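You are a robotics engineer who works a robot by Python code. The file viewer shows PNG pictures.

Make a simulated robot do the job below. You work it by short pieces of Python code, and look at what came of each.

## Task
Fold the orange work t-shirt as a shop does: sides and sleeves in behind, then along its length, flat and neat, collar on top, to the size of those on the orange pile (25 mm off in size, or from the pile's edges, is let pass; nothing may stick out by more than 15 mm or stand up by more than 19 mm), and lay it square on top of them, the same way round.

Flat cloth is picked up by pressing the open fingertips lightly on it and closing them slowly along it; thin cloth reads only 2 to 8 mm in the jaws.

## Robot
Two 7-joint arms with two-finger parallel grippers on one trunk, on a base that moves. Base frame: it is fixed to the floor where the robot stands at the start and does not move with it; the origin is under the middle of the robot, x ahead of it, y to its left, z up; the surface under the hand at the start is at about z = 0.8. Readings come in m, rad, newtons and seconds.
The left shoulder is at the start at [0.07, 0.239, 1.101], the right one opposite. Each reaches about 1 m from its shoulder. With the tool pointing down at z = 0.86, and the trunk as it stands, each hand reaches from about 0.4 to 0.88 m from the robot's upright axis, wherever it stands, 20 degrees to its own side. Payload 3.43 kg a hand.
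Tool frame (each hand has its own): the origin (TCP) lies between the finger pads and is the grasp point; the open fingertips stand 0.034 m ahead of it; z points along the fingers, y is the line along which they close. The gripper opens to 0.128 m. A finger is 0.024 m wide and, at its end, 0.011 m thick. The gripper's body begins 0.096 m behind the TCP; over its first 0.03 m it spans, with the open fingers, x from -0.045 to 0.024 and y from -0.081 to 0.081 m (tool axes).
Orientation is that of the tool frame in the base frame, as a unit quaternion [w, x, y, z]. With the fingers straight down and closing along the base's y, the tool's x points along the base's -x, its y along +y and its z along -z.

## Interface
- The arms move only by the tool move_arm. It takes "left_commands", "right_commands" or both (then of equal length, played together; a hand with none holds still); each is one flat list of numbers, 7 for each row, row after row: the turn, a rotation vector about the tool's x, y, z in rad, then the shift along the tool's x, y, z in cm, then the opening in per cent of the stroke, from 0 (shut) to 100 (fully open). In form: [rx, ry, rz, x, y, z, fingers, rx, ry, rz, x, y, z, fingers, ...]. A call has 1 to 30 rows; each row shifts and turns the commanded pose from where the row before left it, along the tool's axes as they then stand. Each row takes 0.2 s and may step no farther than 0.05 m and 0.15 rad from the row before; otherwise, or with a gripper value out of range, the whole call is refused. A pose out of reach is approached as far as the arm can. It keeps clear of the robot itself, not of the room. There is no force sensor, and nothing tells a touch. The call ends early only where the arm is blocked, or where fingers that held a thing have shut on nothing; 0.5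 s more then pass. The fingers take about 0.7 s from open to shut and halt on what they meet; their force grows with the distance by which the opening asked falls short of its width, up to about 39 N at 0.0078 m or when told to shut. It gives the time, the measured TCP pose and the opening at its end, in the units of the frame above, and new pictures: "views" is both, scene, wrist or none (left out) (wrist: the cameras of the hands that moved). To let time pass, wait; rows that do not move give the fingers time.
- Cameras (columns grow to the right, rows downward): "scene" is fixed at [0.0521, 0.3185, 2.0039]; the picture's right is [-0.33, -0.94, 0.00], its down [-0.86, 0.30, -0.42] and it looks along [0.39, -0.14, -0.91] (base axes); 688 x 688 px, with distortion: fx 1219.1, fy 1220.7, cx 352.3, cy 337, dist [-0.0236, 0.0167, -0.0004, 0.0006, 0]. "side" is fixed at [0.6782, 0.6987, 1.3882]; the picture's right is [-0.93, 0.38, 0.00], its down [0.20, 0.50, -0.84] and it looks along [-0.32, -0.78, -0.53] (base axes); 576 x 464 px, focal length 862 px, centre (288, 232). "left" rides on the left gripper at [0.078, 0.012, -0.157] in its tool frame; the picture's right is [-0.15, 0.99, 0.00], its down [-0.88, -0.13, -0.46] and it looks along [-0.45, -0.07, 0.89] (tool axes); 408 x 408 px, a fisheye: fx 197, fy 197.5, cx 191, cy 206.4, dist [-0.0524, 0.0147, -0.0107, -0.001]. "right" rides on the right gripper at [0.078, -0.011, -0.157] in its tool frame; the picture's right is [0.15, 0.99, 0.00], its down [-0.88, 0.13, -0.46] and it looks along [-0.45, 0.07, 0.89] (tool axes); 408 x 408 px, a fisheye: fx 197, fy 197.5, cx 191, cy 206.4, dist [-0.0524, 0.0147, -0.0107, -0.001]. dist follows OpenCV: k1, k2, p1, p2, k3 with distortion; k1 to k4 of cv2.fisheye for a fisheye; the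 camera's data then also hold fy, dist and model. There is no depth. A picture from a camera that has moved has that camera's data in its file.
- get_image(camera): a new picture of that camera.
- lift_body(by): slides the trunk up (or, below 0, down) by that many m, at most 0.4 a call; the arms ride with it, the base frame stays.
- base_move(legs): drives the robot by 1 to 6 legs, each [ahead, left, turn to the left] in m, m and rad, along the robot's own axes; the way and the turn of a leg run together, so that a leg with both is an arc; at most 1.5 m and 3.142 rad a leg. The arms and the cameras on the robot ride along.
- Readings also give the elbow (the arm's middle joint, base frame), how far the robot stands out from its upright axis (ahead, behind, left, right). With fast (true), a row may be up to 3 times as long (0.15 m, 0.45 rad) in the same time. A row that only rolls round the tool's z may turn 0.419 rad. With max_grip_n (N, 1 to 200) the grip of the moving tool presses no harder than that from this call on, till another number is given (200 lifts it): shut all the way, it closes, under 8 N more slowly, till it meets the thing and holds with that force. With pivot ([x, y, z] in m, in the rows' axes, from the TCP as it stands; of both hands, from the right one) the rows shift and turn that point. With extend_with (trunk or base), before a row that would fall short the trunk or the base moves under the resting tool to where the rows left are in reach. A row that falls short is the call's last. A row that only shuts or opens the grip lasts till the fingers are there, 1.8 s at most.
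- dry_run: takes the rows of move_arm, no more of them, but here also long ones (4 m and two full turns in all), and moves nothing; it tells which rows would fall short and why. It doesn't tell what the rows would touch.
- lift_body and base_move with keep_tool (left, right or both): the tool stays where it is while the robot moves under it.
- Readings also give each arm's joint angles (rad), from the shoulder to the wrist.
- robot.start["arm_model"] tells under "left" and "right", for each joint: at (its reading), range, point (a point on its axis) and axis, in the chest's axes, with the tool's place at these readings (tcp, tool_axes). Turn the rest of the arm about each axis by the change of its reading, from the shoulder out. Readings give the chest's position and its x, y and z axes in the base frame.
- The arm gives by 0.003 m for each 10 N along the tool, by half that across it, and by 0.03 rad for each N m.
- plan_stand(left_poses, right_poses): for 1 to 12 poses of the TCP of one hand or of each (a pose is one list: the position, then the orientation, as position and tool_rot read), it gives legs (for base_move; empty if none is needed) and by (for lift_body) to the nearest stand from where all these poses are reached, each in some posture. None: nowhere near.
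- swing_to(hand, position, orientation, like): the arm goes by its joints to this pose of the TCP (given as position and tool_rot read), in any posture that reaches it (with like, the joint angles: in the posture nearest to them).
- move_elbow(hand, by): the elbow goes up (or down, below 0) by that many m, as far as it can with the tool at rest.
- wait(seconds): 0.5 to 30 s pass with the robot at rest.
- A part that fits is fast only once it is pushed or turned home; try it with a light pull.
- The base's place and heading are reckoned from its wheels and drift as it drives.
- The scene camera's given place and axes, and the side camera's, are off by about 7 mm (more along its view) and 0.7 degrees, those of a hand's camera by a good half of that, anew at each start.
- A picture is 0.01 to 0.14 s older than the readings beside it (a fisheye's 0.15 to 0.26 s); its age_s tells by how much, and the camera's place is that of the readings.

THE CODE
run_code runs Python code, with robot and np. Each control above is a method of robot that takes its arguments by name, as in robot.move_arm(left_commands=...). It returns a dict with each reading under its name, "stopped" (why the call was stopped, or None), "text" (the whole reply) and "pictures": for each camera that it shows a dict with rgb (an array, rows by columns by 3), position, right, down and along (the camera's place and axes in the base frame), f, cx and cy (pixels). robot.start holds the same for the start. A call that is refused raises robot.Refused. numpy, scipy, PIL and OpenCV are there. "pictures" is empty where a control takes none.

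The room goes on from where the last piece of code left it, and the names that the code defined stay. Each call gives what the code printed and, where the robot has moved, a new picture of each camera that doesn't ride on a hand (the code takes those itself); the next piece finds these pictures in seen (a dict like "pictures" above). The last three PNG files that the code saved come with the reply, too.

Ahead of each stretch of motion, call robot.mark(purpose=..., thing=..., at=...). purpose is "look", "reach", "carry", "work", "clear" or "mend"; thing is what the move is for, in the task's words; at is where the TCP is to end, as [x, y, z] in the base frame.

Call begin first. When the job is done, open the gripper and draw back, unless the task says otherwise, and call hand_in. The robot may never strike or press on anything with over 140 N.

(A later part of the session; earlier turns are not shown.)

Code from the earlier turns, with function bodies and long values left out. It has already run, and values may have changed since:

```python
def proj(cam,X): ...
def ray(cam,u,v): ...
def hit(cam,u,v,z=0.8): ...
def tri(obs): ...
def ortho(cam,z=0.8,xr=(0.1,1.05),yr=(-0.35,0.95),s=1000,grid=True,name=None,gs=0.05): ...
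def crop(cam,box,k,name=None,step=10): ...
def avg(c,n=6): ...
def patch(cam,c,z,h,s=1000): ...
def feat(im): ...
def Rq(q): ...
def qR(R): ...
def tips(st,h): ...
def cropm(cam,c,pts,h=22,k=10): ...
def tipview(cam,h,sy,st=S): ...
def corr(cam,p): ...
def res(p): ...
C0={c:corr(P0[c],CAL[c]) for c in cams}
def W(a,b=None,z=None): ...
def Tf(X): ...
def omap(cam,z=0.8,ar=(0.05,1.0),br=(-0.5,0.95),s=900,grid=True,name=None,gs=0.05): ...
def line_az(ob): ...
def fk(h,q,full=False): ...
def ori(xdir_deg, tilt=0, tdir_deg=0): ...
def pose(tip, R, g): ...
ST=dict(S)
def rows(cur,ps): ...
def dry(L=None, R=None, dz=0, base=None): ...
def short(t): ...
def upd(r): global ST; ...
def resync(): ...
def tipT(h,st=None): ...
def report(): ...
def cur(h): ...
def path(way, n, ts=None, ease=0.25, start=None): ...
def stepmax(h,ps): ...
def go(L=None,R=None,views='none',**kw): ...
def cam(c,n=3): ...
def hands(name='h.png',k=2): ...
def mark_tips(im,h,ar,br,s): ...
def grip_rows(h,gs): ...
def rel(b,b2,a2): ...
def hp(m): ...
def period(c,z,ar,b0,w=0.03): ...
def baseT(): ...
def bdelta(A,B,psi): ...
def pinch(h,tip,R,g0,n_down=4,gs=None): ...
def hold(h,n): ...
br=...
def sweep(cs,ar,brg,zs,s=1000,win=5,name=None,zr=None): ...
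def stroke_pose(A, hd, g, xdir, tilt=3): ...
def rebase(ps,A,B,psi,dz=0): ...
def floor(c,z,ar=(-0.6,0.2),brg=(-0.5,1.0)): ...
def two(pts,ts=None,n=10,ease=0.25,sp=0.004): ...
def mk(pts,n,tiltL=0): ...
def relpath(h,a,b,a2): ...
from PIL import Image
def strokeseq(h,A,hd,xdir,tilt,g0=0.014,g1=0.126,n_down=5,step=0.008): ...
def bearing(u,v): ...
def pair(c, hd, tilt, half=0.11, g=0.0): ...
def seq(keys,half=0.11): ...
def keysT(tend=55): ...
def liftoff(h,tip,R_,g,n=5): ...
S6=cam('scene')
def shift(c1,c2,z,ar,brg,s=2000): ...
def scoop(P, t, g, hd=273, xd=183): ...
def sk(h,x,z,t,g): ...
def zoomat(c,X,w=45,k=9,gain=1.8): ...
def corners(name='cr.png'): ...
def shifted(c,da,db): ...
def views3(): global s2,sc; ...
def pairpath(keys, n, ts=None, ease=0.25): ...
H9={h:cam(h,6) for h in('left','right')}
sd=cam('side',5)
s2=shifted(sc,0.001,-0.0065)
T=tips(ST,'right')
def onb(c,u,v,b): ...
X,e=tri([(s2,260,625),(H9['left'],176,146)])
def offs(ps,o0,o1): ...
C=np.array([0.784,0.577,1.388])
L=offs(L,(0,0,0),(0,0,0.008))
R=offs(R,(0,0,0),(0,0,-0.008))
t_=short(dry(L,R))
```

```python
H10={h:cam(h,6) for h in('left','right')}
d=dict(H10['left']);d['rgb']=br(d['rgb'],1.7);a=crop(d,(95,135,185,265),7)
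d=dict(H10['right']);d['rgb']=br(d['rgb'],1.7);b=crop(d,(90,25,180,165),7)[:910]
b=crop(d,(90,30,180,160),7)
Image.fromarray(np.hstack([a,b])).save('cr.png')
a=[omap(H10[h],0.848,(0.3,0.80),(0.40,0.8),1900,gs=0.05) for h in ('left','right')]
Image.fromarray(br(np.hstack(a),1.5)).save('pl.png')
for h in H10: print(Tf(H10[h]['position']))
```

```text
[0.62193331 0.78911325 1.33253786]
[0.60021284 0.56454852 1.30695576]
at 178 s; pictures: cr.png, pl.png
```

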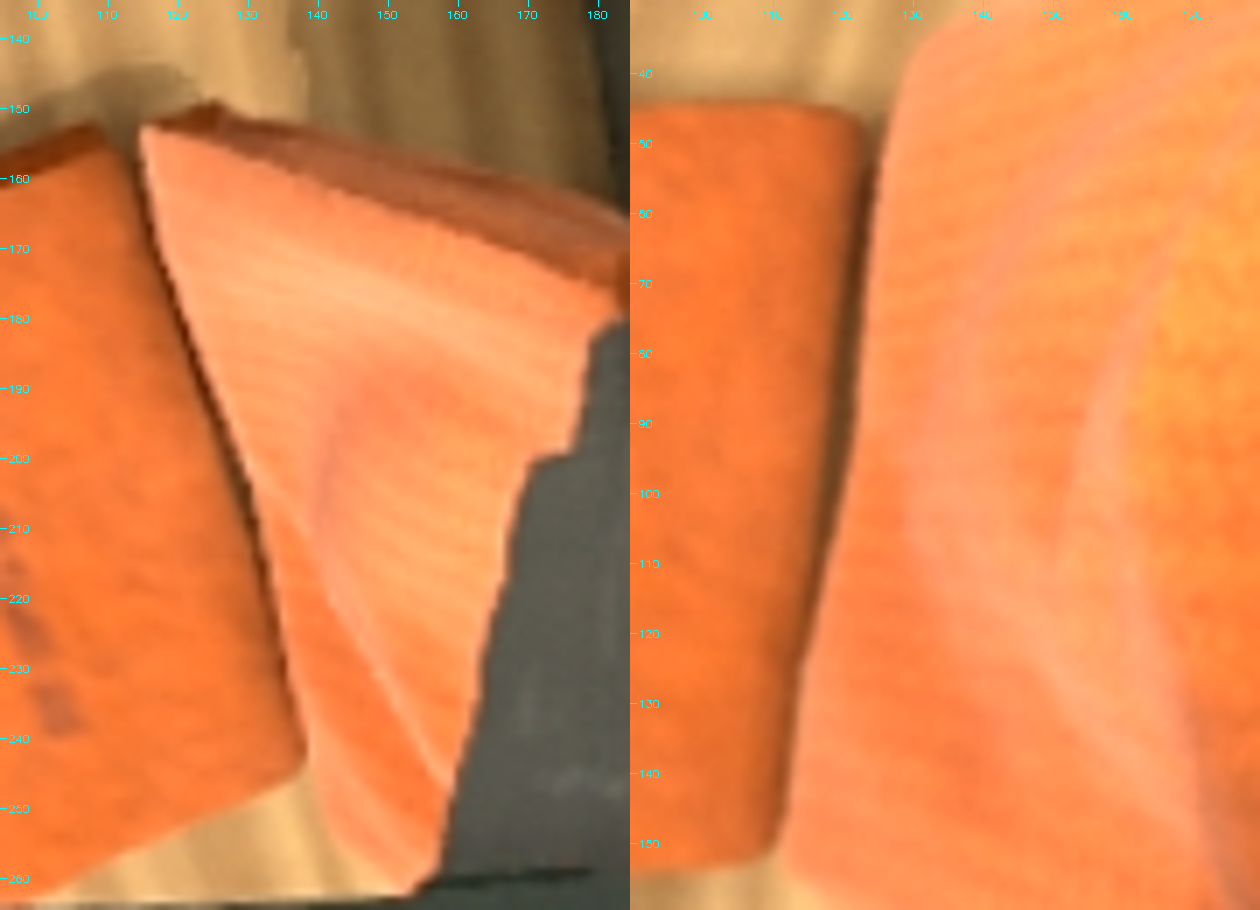

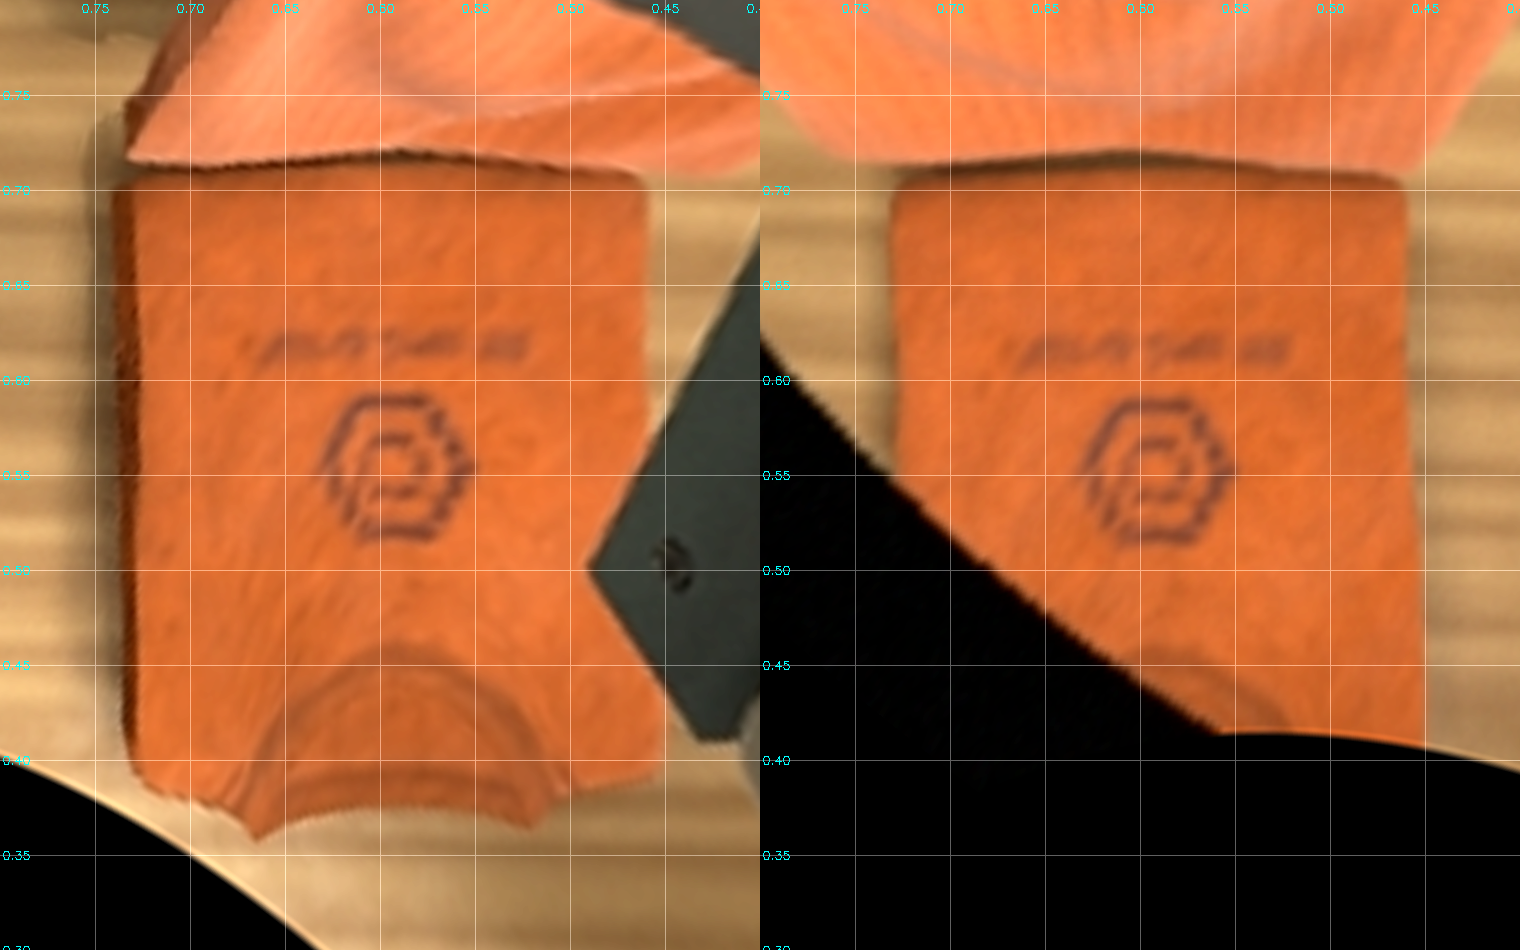

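```python
Ll,Rr=H10['left'],H10['right']
for n,o in {'left corner':[(Ll,114.5,152.5),(Rr,129.5,38)],'right corner':[(Ll,143,256),(Rr,112,153)],'pile far right':[(Ll,137.5,243),(Rr,110,151)],'pile far left':[(Ll,110,155),(Rr,122,46)],'logo':[(Ll,74.5,227.5),(Rr,50.5,102.5)]}.items():
    X,e=tri(o);print(n,np.round(Tf(X),4),e)
```

```text
left corner [0.7072 0.7386 0.8869] [array([-0.7,  0.1]), array([0.7, 0.1])]
right corner [0.692  0.4769 0.9288] [array([-0.4,  0.1]), array([0.5, 0. ])]
pile far right [0.7065 0.4624 0.8419] [array([-0.,  0.]), array([0., 0.])]
pile far left [0.7039 0.7309 0.8422] [array([-0.3,  0.1]), array([0.4, 0. ])]
logo [0.5539 0.5907 0.8489] [array([-0.2,  0.1]), array([ 0.3, -0. ])]
at 178 s; pictures: none, as the robot has not moved
```

```python
L,R=pairpath([(0.724,0.587,1.118,90,-37,0.113),(0.675,0.587,1.072,90,-41,0.113),(0.598,0.588,1.004,90,-47,0.113),(0.52,0.589,0.928,90,-53,0.113),(0.456,0.5895,0.868,90,-57,0.113)],24)
L=offs(L,(0,0,0.008),(-0.012,0,0));R=offs(R,(0,0,-0.008),(0.012,0,0))
t_=short(dry(L,R));print(t_,stepmax('left',L),stepmax('right',R))
if 'every row' in t_:
    robot.mark(purpose='carry',thing='orange work t-shirt',at=[float(x) for x in L[-1][0]])
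    r=go(L,R)
    hands()
```

```text
every row is in reach (np.float64(0.024), np.float64(2.59)) (np.float64(0.024), np.float64(2.45))
t 183.3 stopped None base [0.0127, 0.166, 0.931] chest [0.0138, 0.1726, 1.2946]
left tip [0.443  0.7044 0.8704] err mm [-1.2  1.8  2.1] rot [ 0.002 -0.009  0.002] w 0.0067 q [ 0.82  0.83 -1.32  1.88  0.5  -0.48 -0.98] elb [-0.11  0.76  1.09]
right tip [0.4671 0.4794 0.8696] err mm [-1.1  2.9  1.2] rot [ 0.002 -0.014 -0.003] w 0.0074 q [ 1.47 -0.18 -2.32  1.85 -2.1   1.91  1.42] elb [0.49 0.4  1.23]
at 184 s; pictures: scene, side, h.png
```

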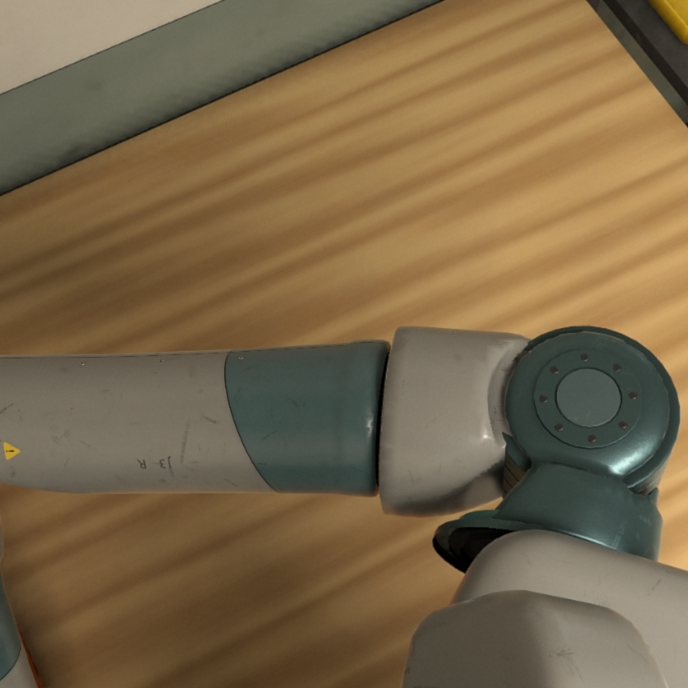

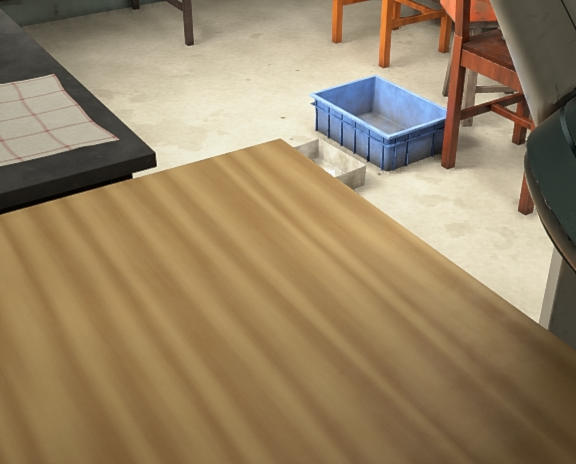

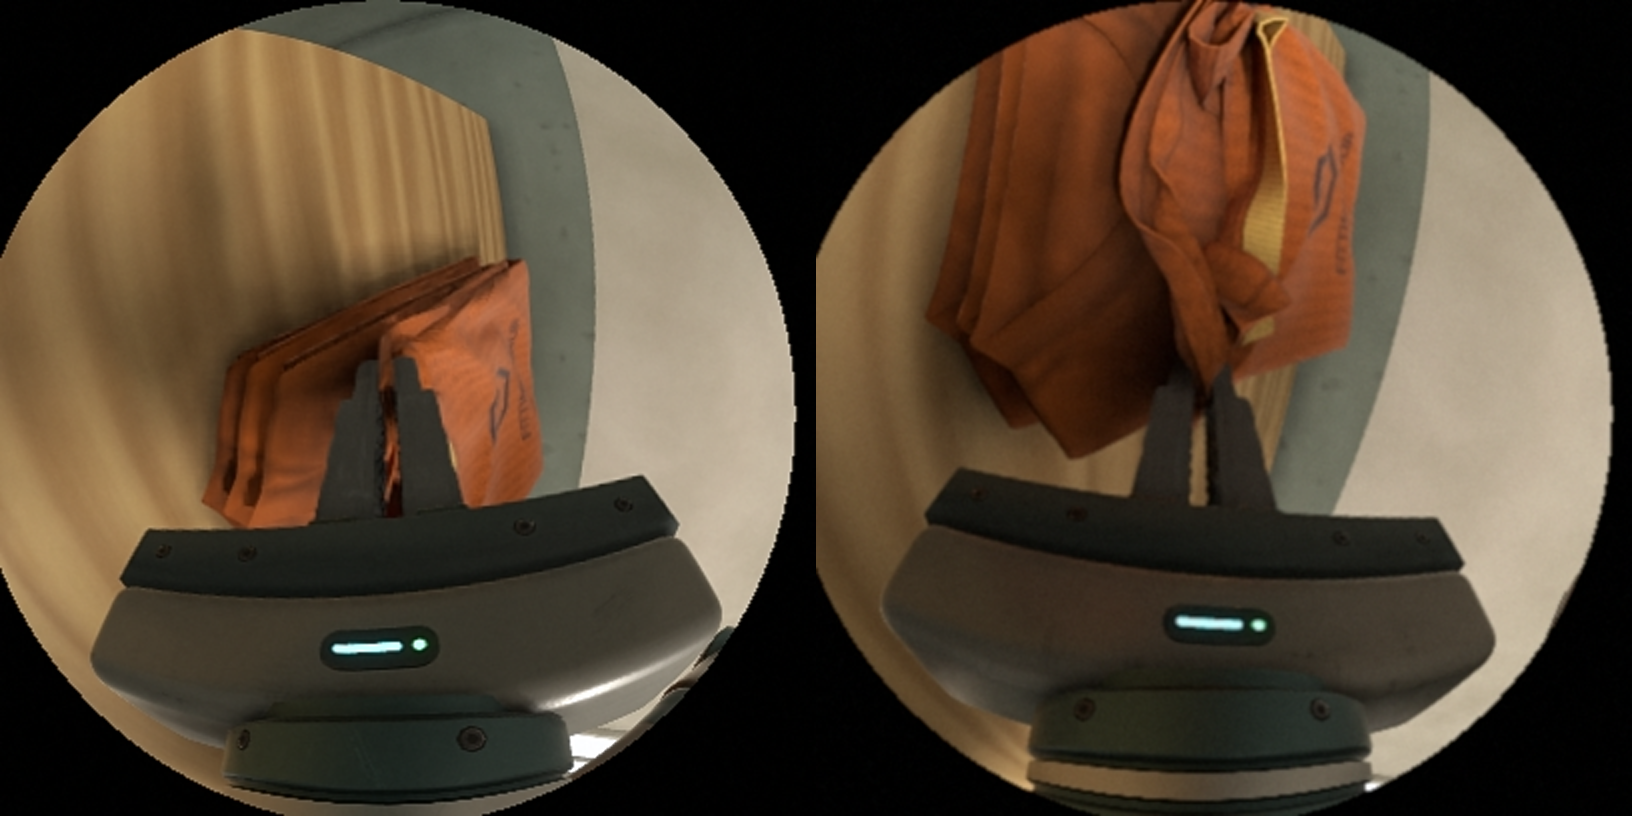

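```python
H11={h:cam(h,6) for h in('left','right')}
d=dict(H11['left']);d['rgb']=br(d['rgb'],1.7);crop(d,(95,115,285,275),8,'cl.png')
d=dict(H11['right']);d['rgb']=br(d['rgb'],2.2);crop(d,(130,0,290,215),7,'cr.png')
for h in H11: print(Tf(H11[h]['position']))
a=[omap(H11[h],0.865,(0.3,0.80),(0.40,0.8),1900,gs=0.05) for h in ('left','right')]
Image.fromarray(br(np.hstack(a),1.5)).save('pl.png')
```

```text
[0.28473946 0.78205258 0.98045432]
[0.29359238 0.55855257 0.96353609]
at 184 s; pictures: cl.png, cr.png, pl.png
```

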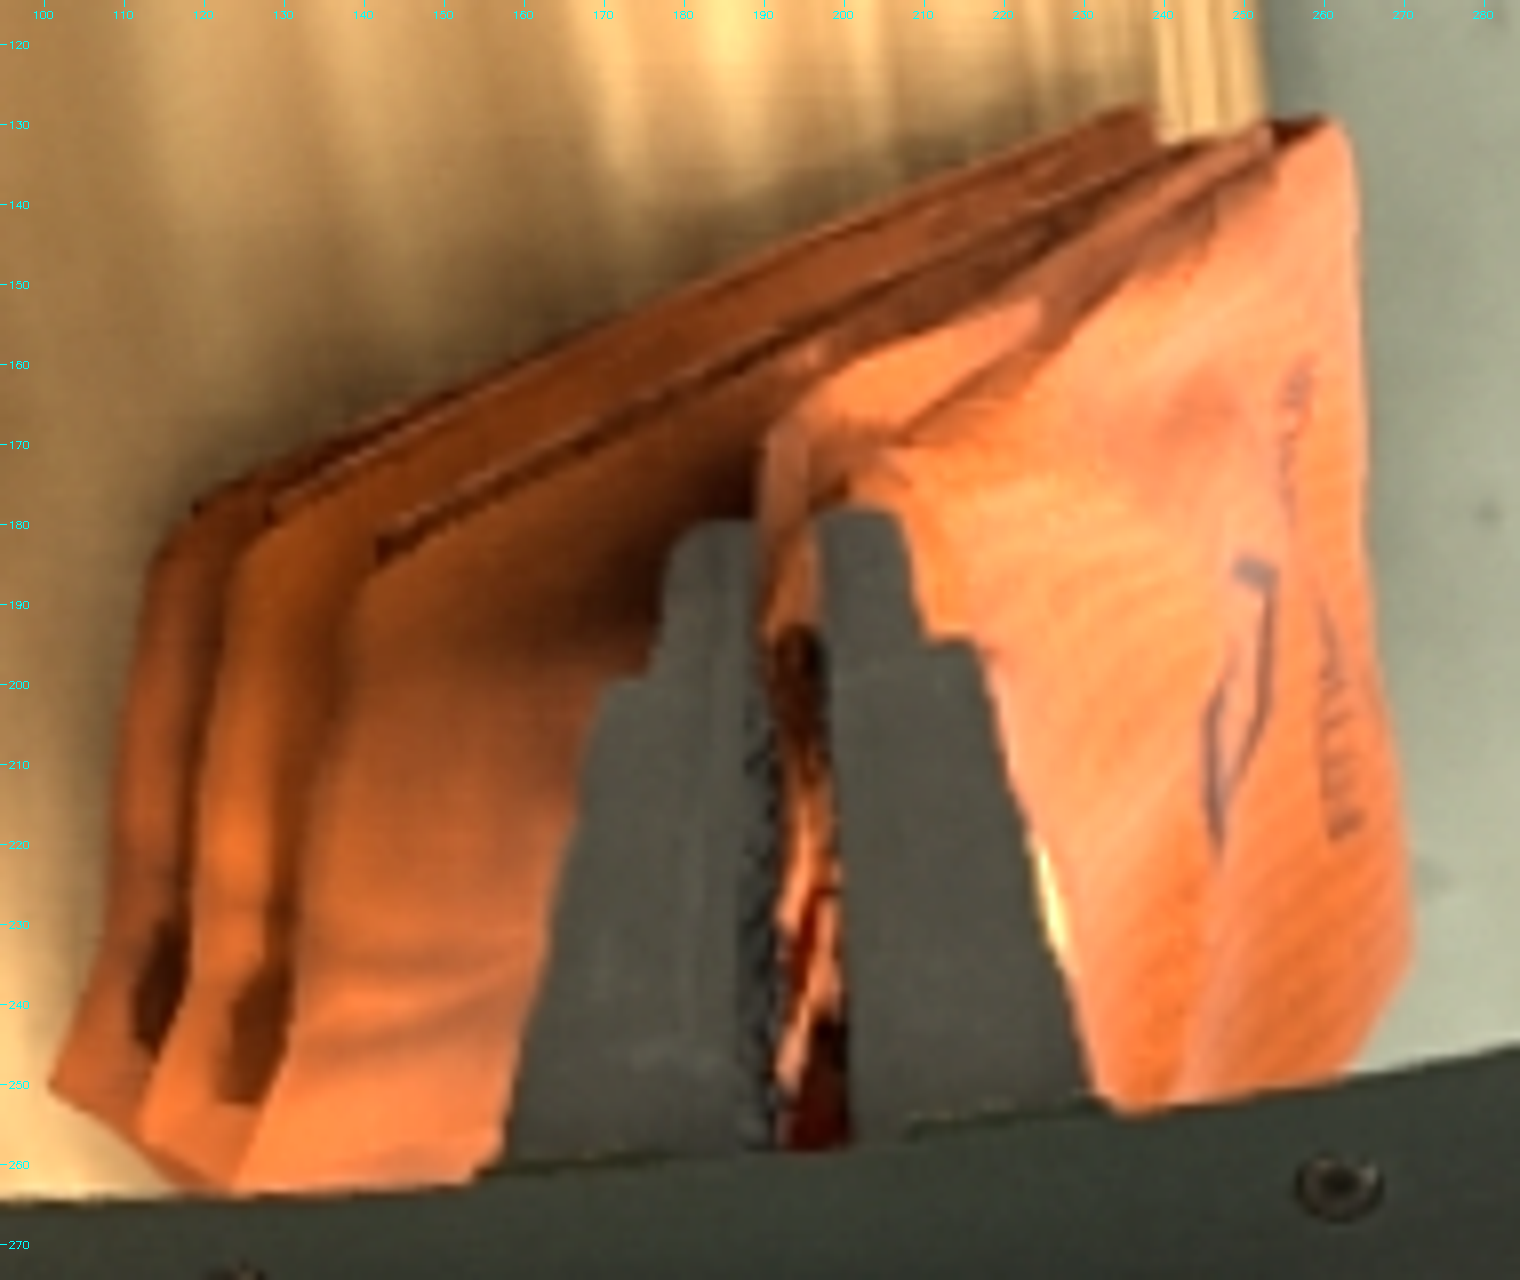

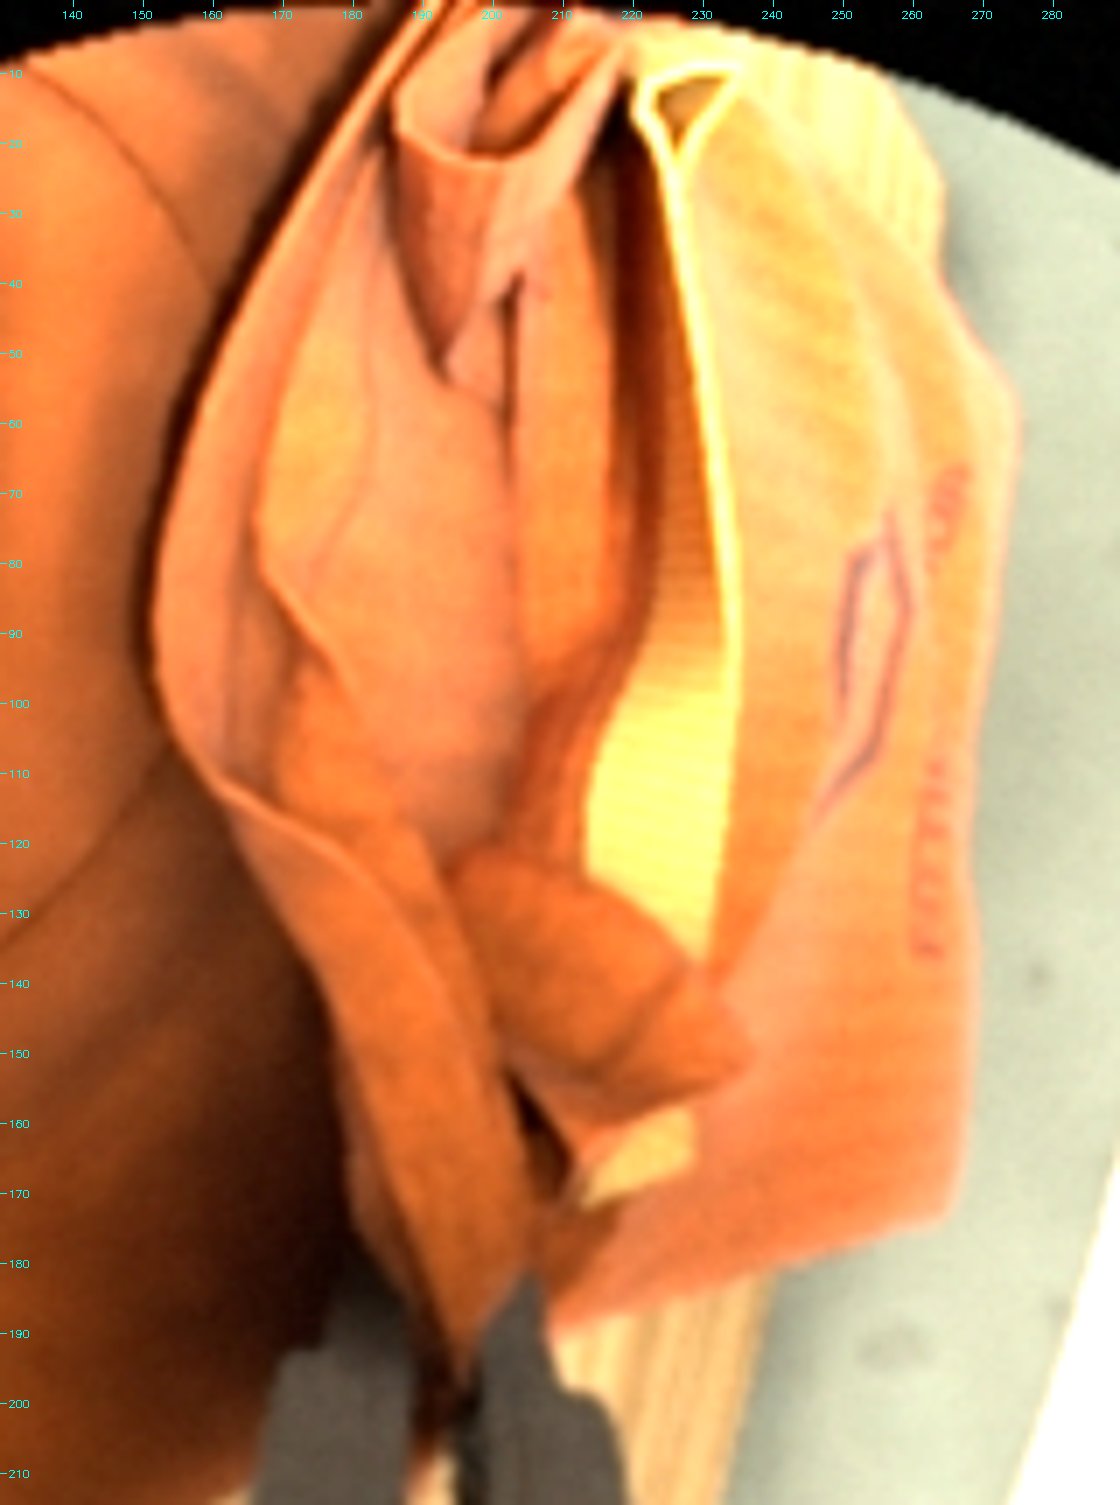

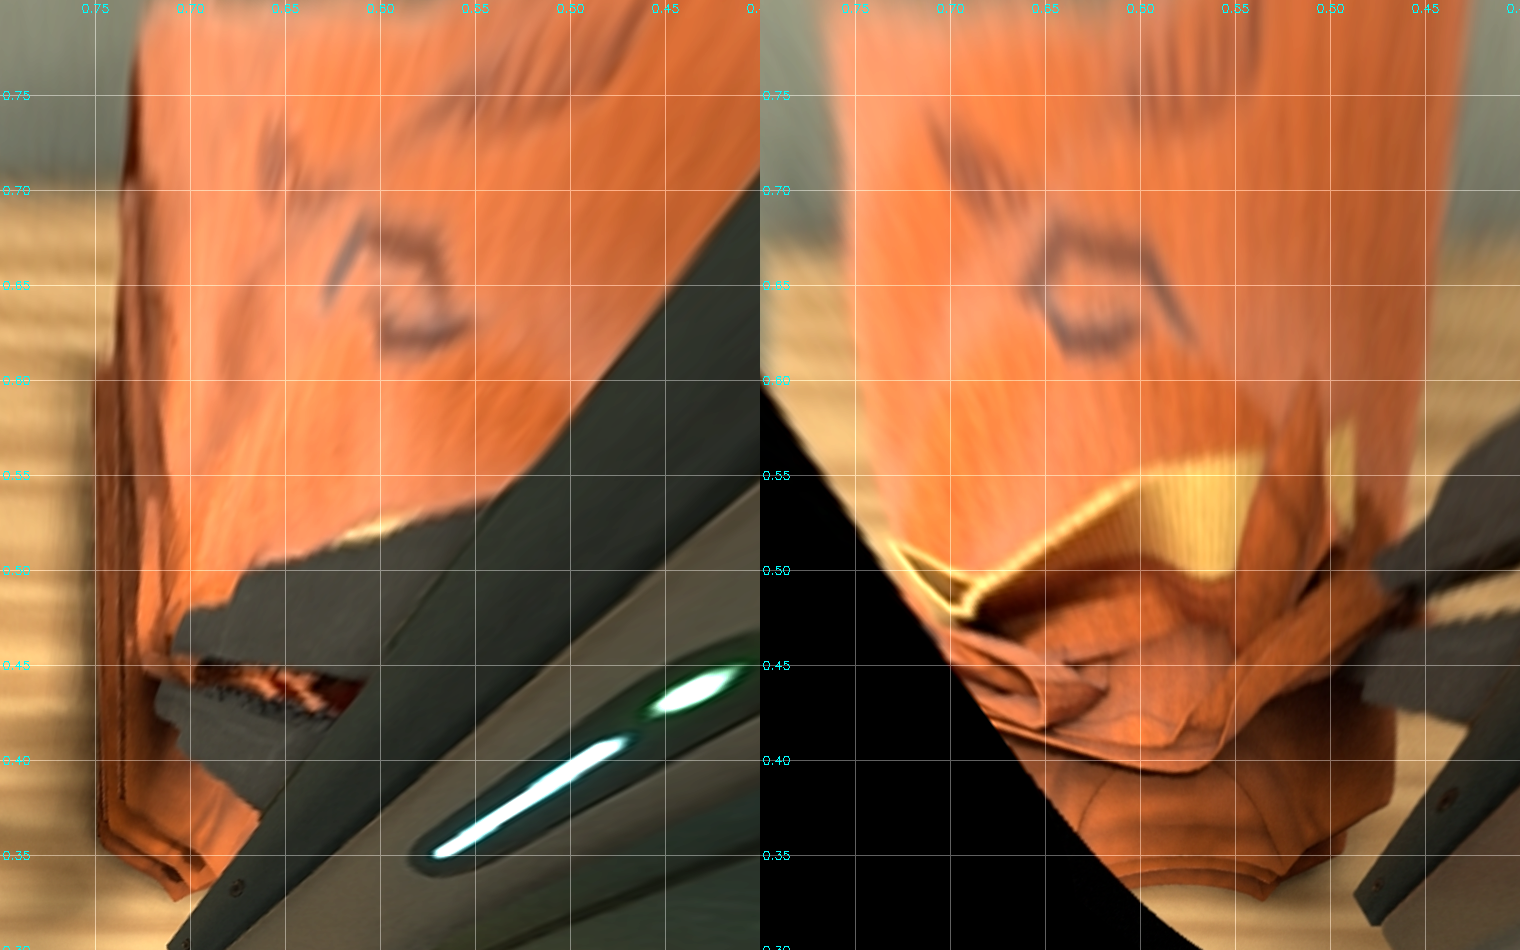

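```python
Ll,Rr=H11['left'],H11['right']
for n,o in {'left corner':[(Ll,262,130.5),(Rr,274,56)],'right corner':[(Ll,271,235),(Rr,265,173)],'text R':[(Ll,262,219),(Rr,262,136)],'text L':[(Ll,256,159),(Rr,266,66)],'logo a':[(Ll,254,186),(Rr,259.5,86)],'logo b':[(Ll,245.5,205),(Rr,249.5,90)]}.items():
    X,e=tri(o);print(n,np.round(Tf(X),4),e)
print('hem mid',Tf(hit(Rr,152,90,0.853)),Tf(hit(Rr,152,90,0.86)))
print('pile corners',Tf(hit(Rr,128,228,0.845)),Tf(hit(Ll,141,186,0.845)))
```

```text
left corner [0.7101 0.7335 0.882 ] [array([-0.5, -0. ]), array([0.5, 0.1])]
right corner [0.7114 0.4651 0.9061] [array([-0.4, -0.1]), array([0.4, 0.2])]
text R [0.6593 0.5434 0.8911] [array([-0.1, -0. ]), array([0.1, 0. ])]
text L [0.6516 0.6829 0.8799] [array([-0.3, -0. ]), array([0.3, 0.1])]
logo a [0.6314 0.6334 0.8786] [array([-0.7, -0. ]), array([0.8, 0.2])]
logo b [0.5862 0.6138 0.8753] [array([-0.6, -0. ]), array([0.7, 0.2])]
hem mid [0.40743037 0.57543261 0.853     ] [0.40022126 0.57436363 0.86      ]
pile corners [0.39597362 0.45162168 0.845     ] [0.39448458 0.72610298 0.845     ]
at 184 s; pictures: none, as the robot has not moved
```

```python
def lowP(h):
    t,R_,g=cur(h);return t
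PP={}
for h,bb in(('left',0.700),('right',0.492)):
    t,R_,g=cur(h);n=R_[:,1]*np.sign(R_[2,1])
    w=[(t,R_,0.007),(t+[0,0,-0.004]+n*0.005,R_,0.018),(t+[-0.004,0,-0.005]+n*0.011,R_,0.028)]
    ps=[pose(*w[1]),pose(*w[2])]
    a0=t[0]
    way=[w[2],(np.array([a0-0.035,t[1],0.876]),ori(90,55,0),0.028),(np.array([0.385,t[1],0.885]),ori(90,48,0),0.028),(np.array([0.385,bb,0.925]),ori(90,30,0),0.022),(np.array([0.44,bb,0.95]),ori(90,8,0),0.014),(np.array([0.485,bb,0.945]),ori(90,0,0),0.014)]
    PP[h]=ps+path(way,15,ts=[0,0.18,0.36,0.58,0.82,1],ease=0.2)
t_=short(dry(PP['left'],PP['right']));print(t_,stepmax('left',PP['left']),stepmax('right',PP['right']))
if 'every row' in t_:
    robot.mark(purpose='clear',thing='orange work t-shirt',at=[float(x) for x in PP['left'][-1][0]])
    r=go(PP['left'],PP['right'])
    hands()
```

```text
every row is in reach (np.float64(0.127), np.float64(2.92)) (np.float64(0.127), np.float64(2.92))
t 188.5 stopped None base [0.0126, 0.166, 0.931] chest [0.0161, 0.173, 1.2984]
left tip [0.4841 0.7022 0.9448] err mm [-0.9  2.2 -0.2] rot [-0.001  0.002 -0.   ] w 0.0137 q [ 1.43  0.33 -1.54  1.34  1.44 -1.52 -1.33] elb [0.15 0.75 1.24]
right tip [0.4836 0.493  0.9445] err mm [-1.5  1.  -0.5] rot [-0.    -0.003  0.003] w 0.0152 q [ 1.58  0.44 -1.81  1.89 -1.64  1.35  0.65] elb [0.65 0.21 1.29]
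at 189 s; pictures: scene, side, h.png
```

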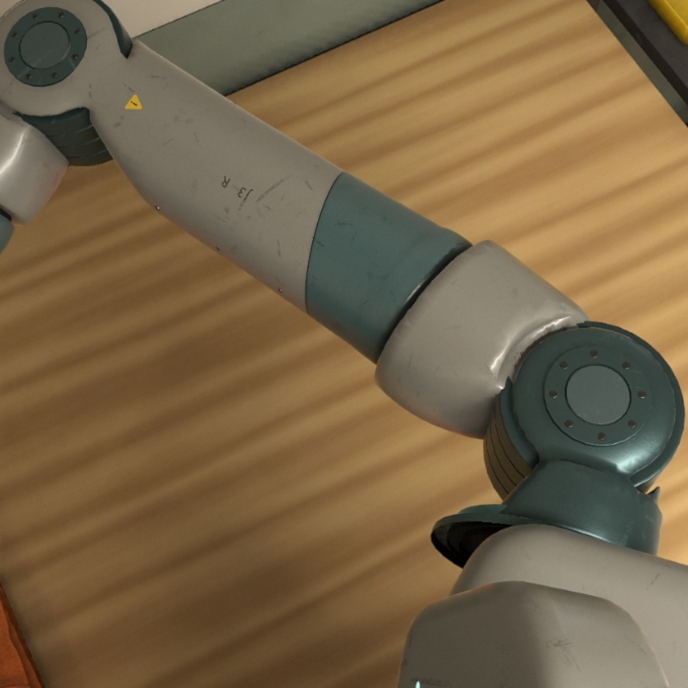

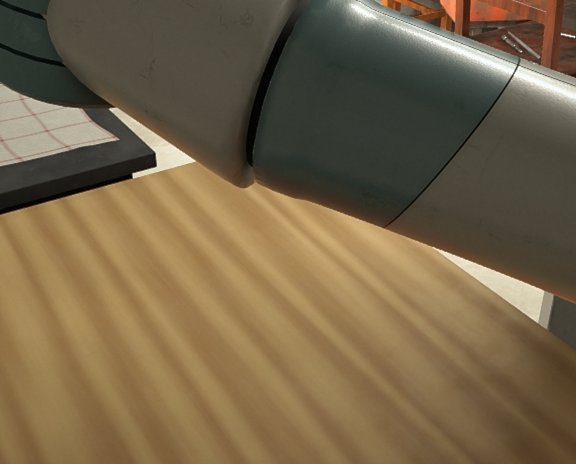

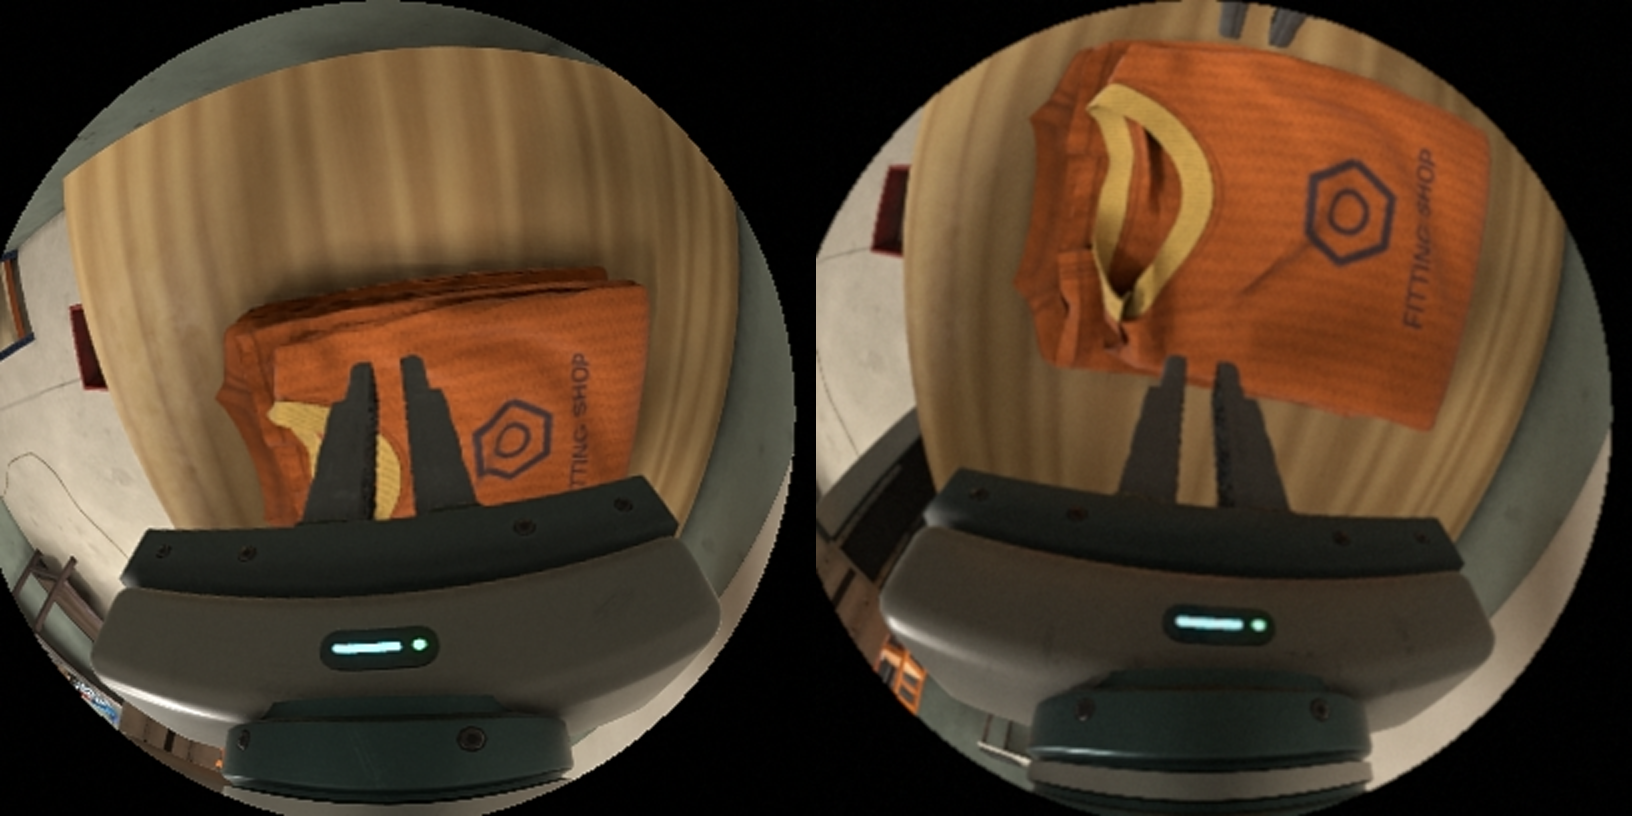

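```python
H12={h:cam(h,8) for h in('left','right')}
a=[omap(H12[h],0.868,(0.32,0.78),(0.41,0.78),2500,gs=0.05) for h in ('left','right')]
Image.fromarray(br(np.hstack(a),1.5)).save('pl.png')
d=dict(H12['right']);d['rgb']=br(d['rgb'],1.8);crop(d,(90,10,215,200),8,'cr.png')
Z,Q=sweep([H12['left'],H12['right']],(0.32,0.78),(0.41,0.78),np.arange(0.83,0.92,0.002),name='sw.png')
for h in H12: print(Tf(H12[h]['position']))
```

```text
[0.4924478  0.78059977 1.13689171]
[0.47061176 0.57180199 1.14044664]
at 189 s; pictures: pl.png, cr.png, sw.png
```

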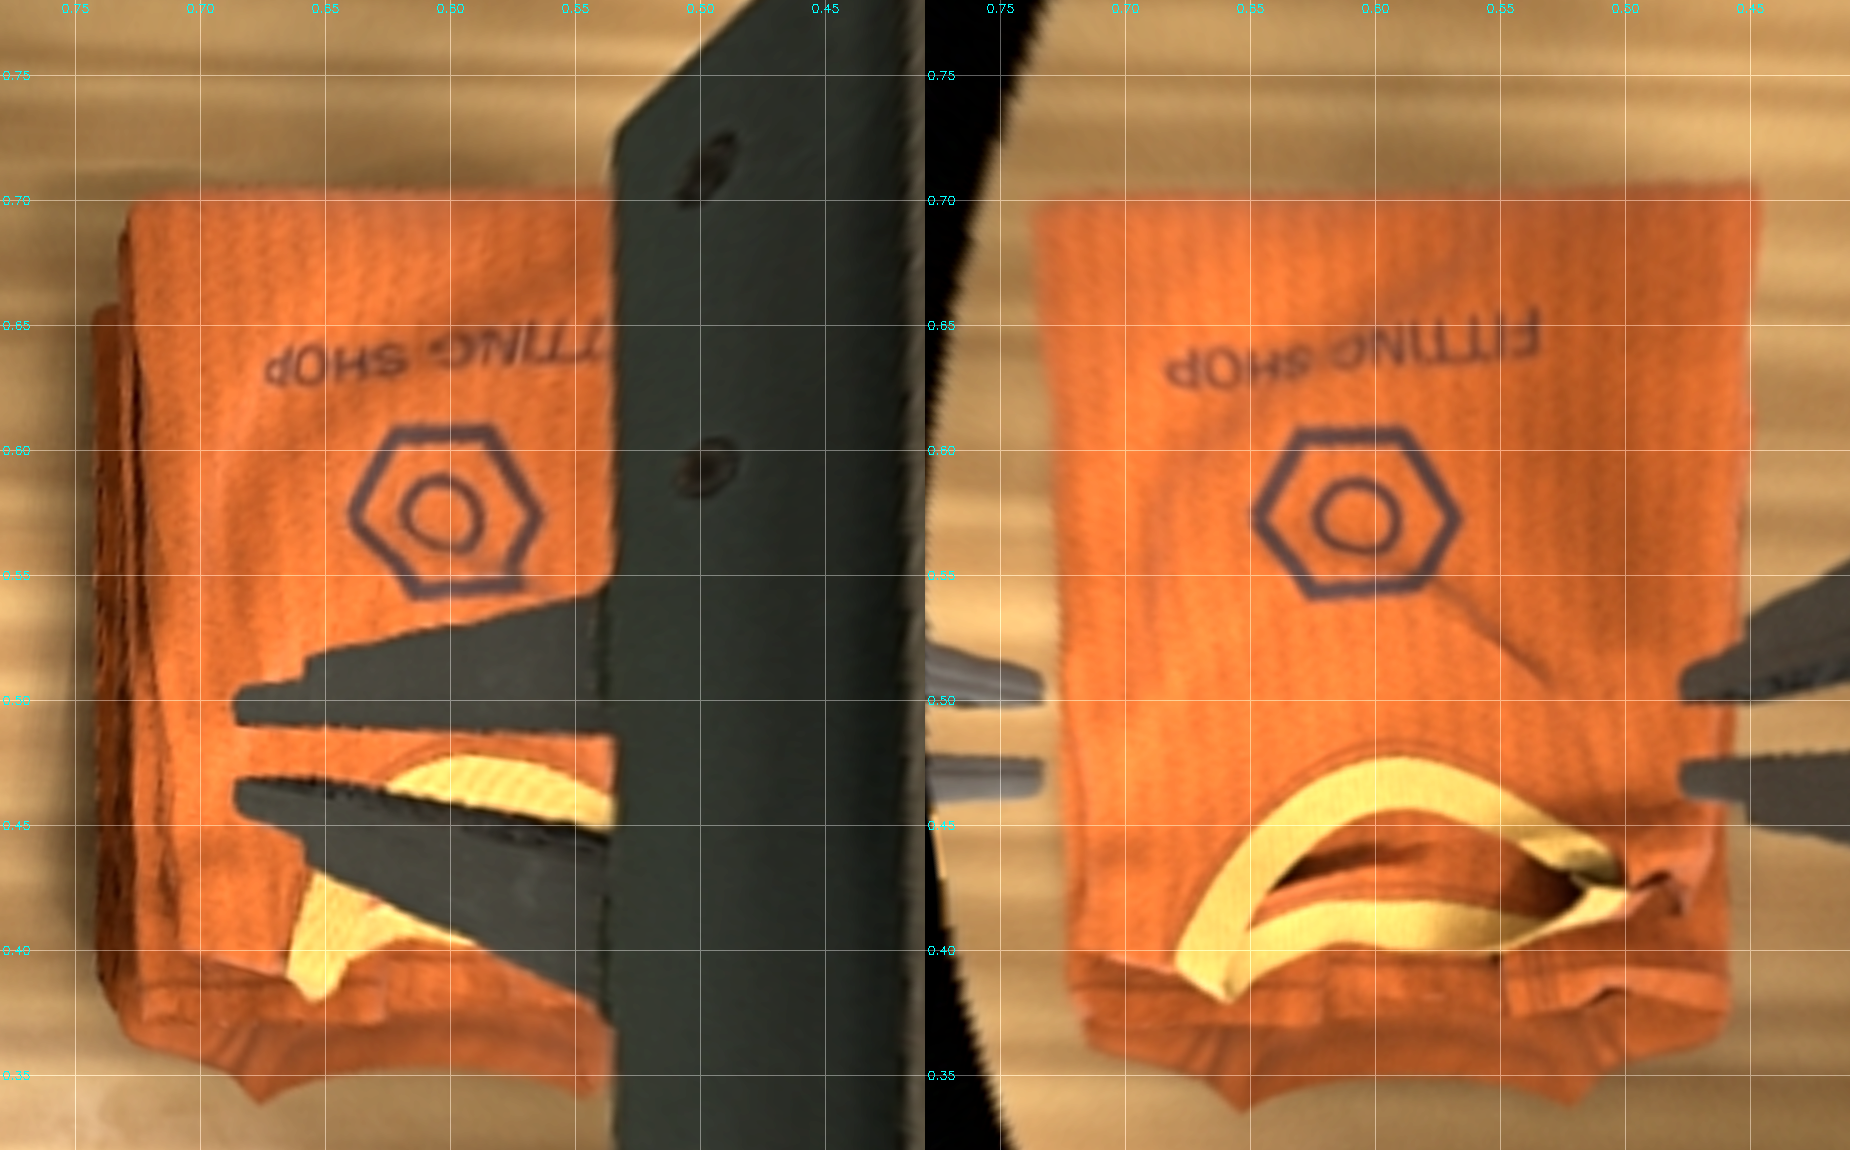

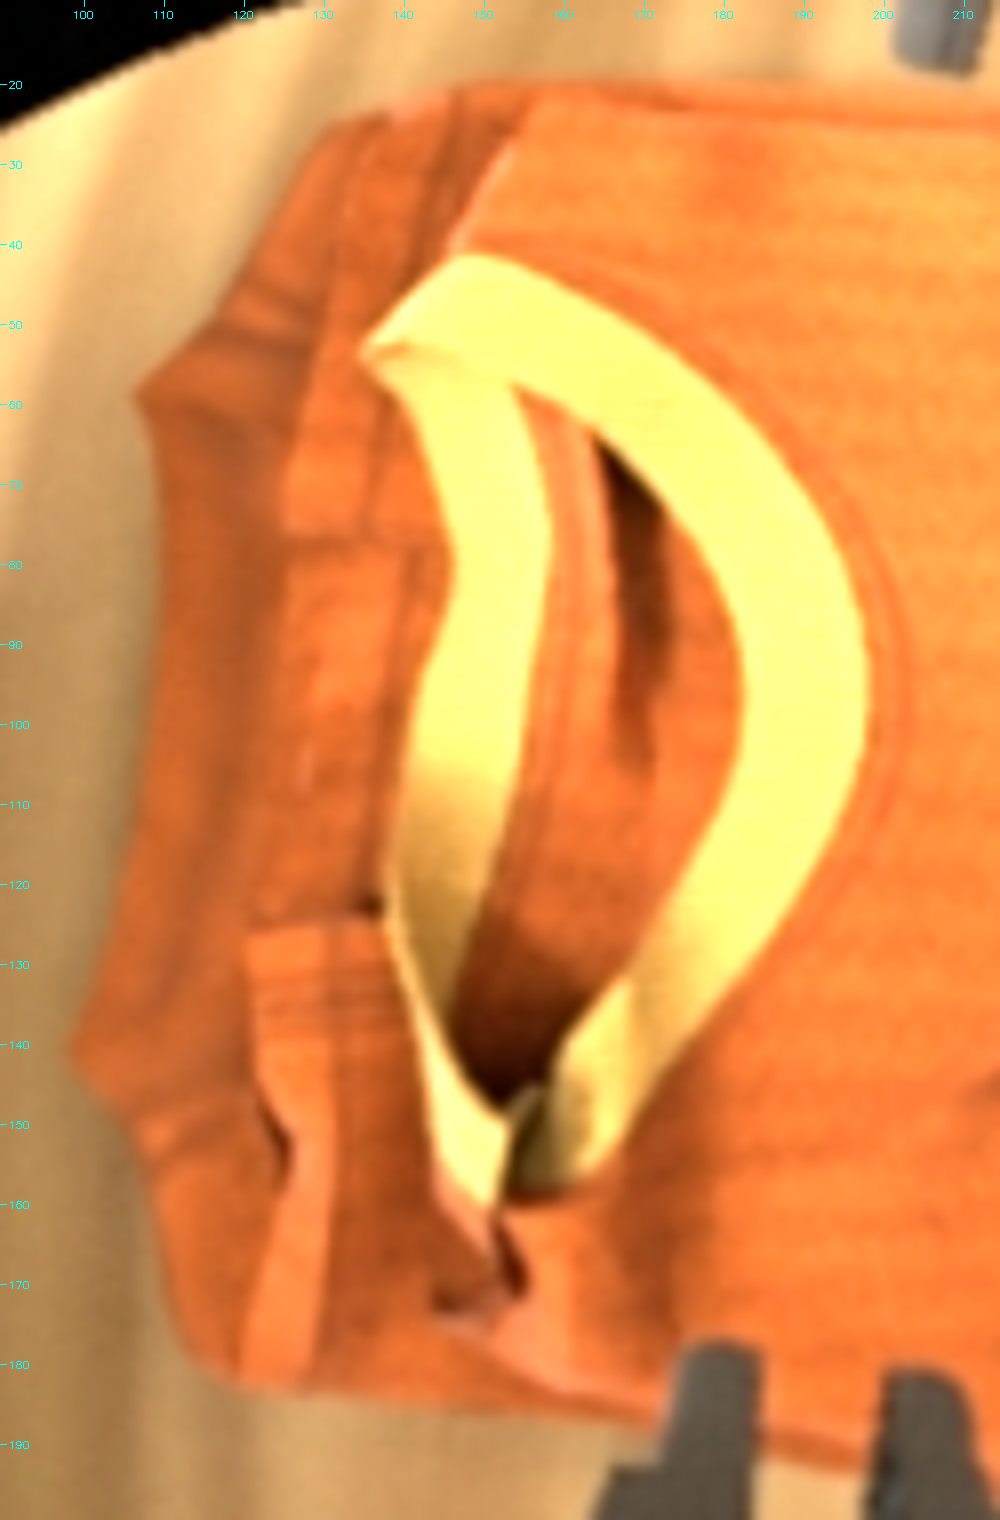

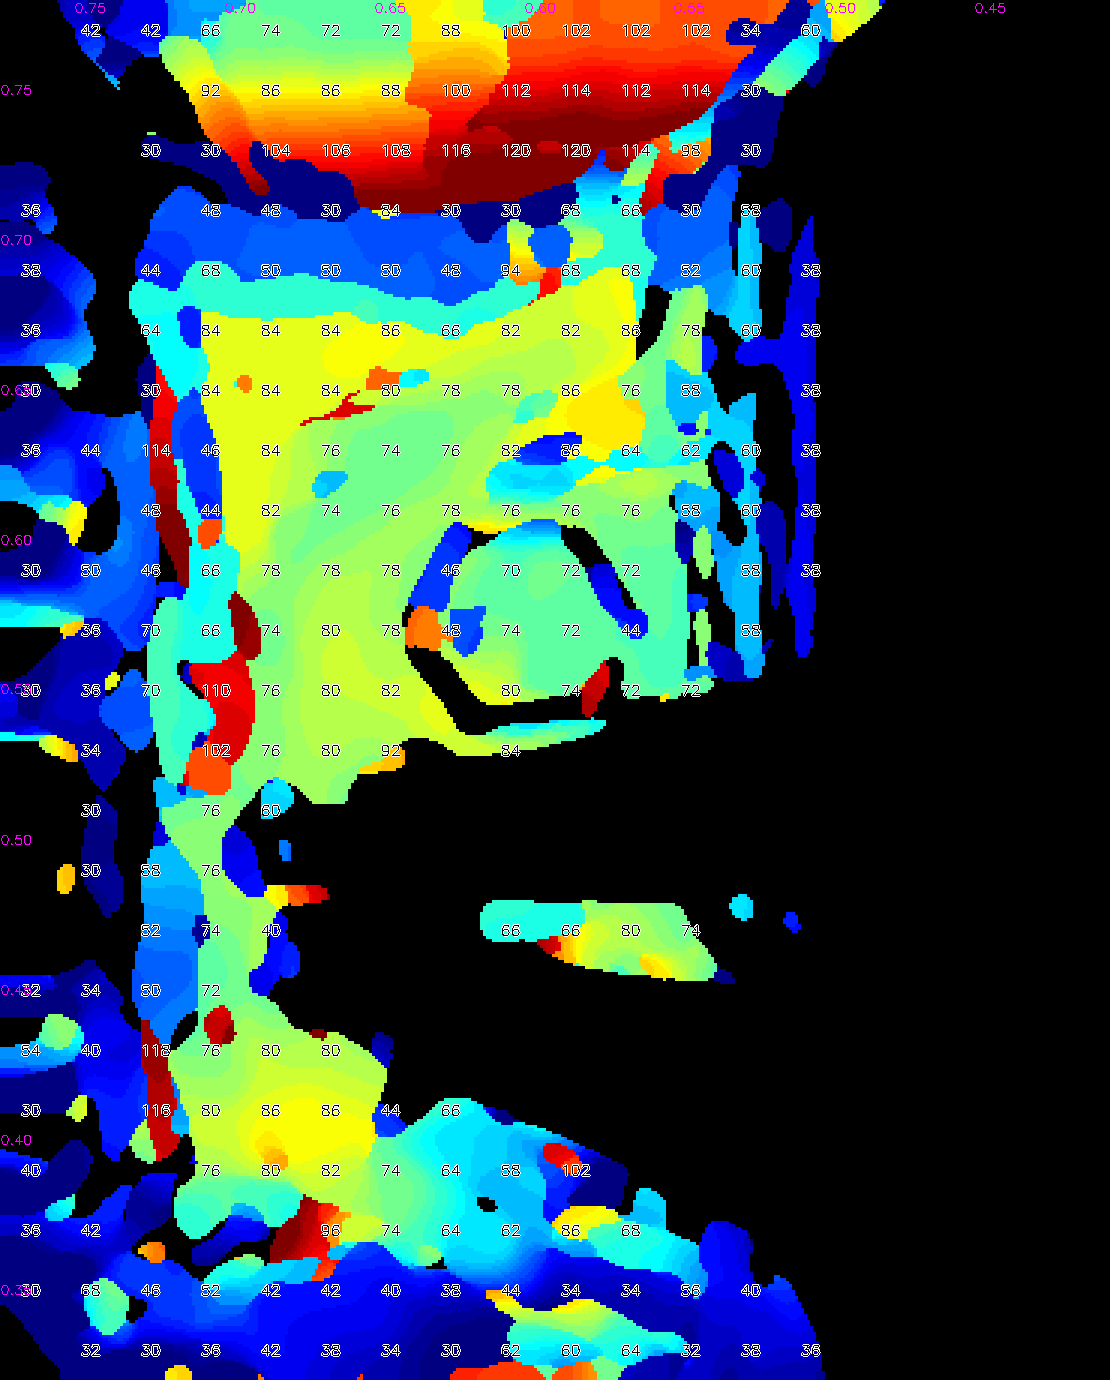

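```python
Ll,Rr=H12['left'],H12['right']
d=dict(Ll);d['rgb']=br(d['rgb'],2.0);crop(d,(100,120,335,265),8,'cl.png')
for n,o in {'pile left collar tip':[(Ll,108.5,199.5),(Rr,106.5,59)],'my left collar tip':[(Ll,134,206),(Rr,134.5,53)],'my left junction':[(Ll,137.5,201),(Rr,146.5,41)],'hem flap corner L':[(Ll,132,222),(Rr,125,76.5)],'my left shoulder':[(Ll,137,174),(Rr,157,22)],'logo':[(Ll,256,219),(Rr,266,105.5)]}.items():
    X,e=tri(o);print(n,np.round(Tf(X),4),e)
print('pile right tip',Tf(hit(Rr,98,141,0.848)),'pile right corner',Tf(hit(Rr,113,178,0.845)))
sc=cam('scene',5)
ims=[]
for c in (C0['scene'],S6,sc):
    d=dict(c);d['rgb']=br(c['rgb'],1.8);ims.append(crop(d,(0,548,80,688),7))
Image.fromarray(np.hstack(ims)).save('sc.png')
```

```text
pile left collar tip [0.3211 0.6622 0.8362] [array([-0.6,  0.2]), array([0.7, 0.1])]
my left collar tip [0.3814 0.6584 0.8714] [array([-0.9,  0.2]), array([1.1, 0.1])]
my left junction [0.3977 0.673  0.8876] [array([ 0.2, -0. ]), array([-0.3, -0. ])]
hem flap corner L [0.3663 0.6232 0.8585] [array([ 0.6, -0.1]), array([-0.7, -0.1])]
my left shoulder [0.4044 0.7112 0.8811] [array([-0.2,  0. ]), array([0.2, 0. ])]
logo [0.5729 0.6069 0.8709] [array([-0.5, -0.1]), array([0.5, 0.2])]
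pile right tip [0.32789051 0.51874105 0.848     ] pile right corner [0.35579956 0.45619779 0.845     ]
at 189 s; pictures: cl.png, sc.png
```

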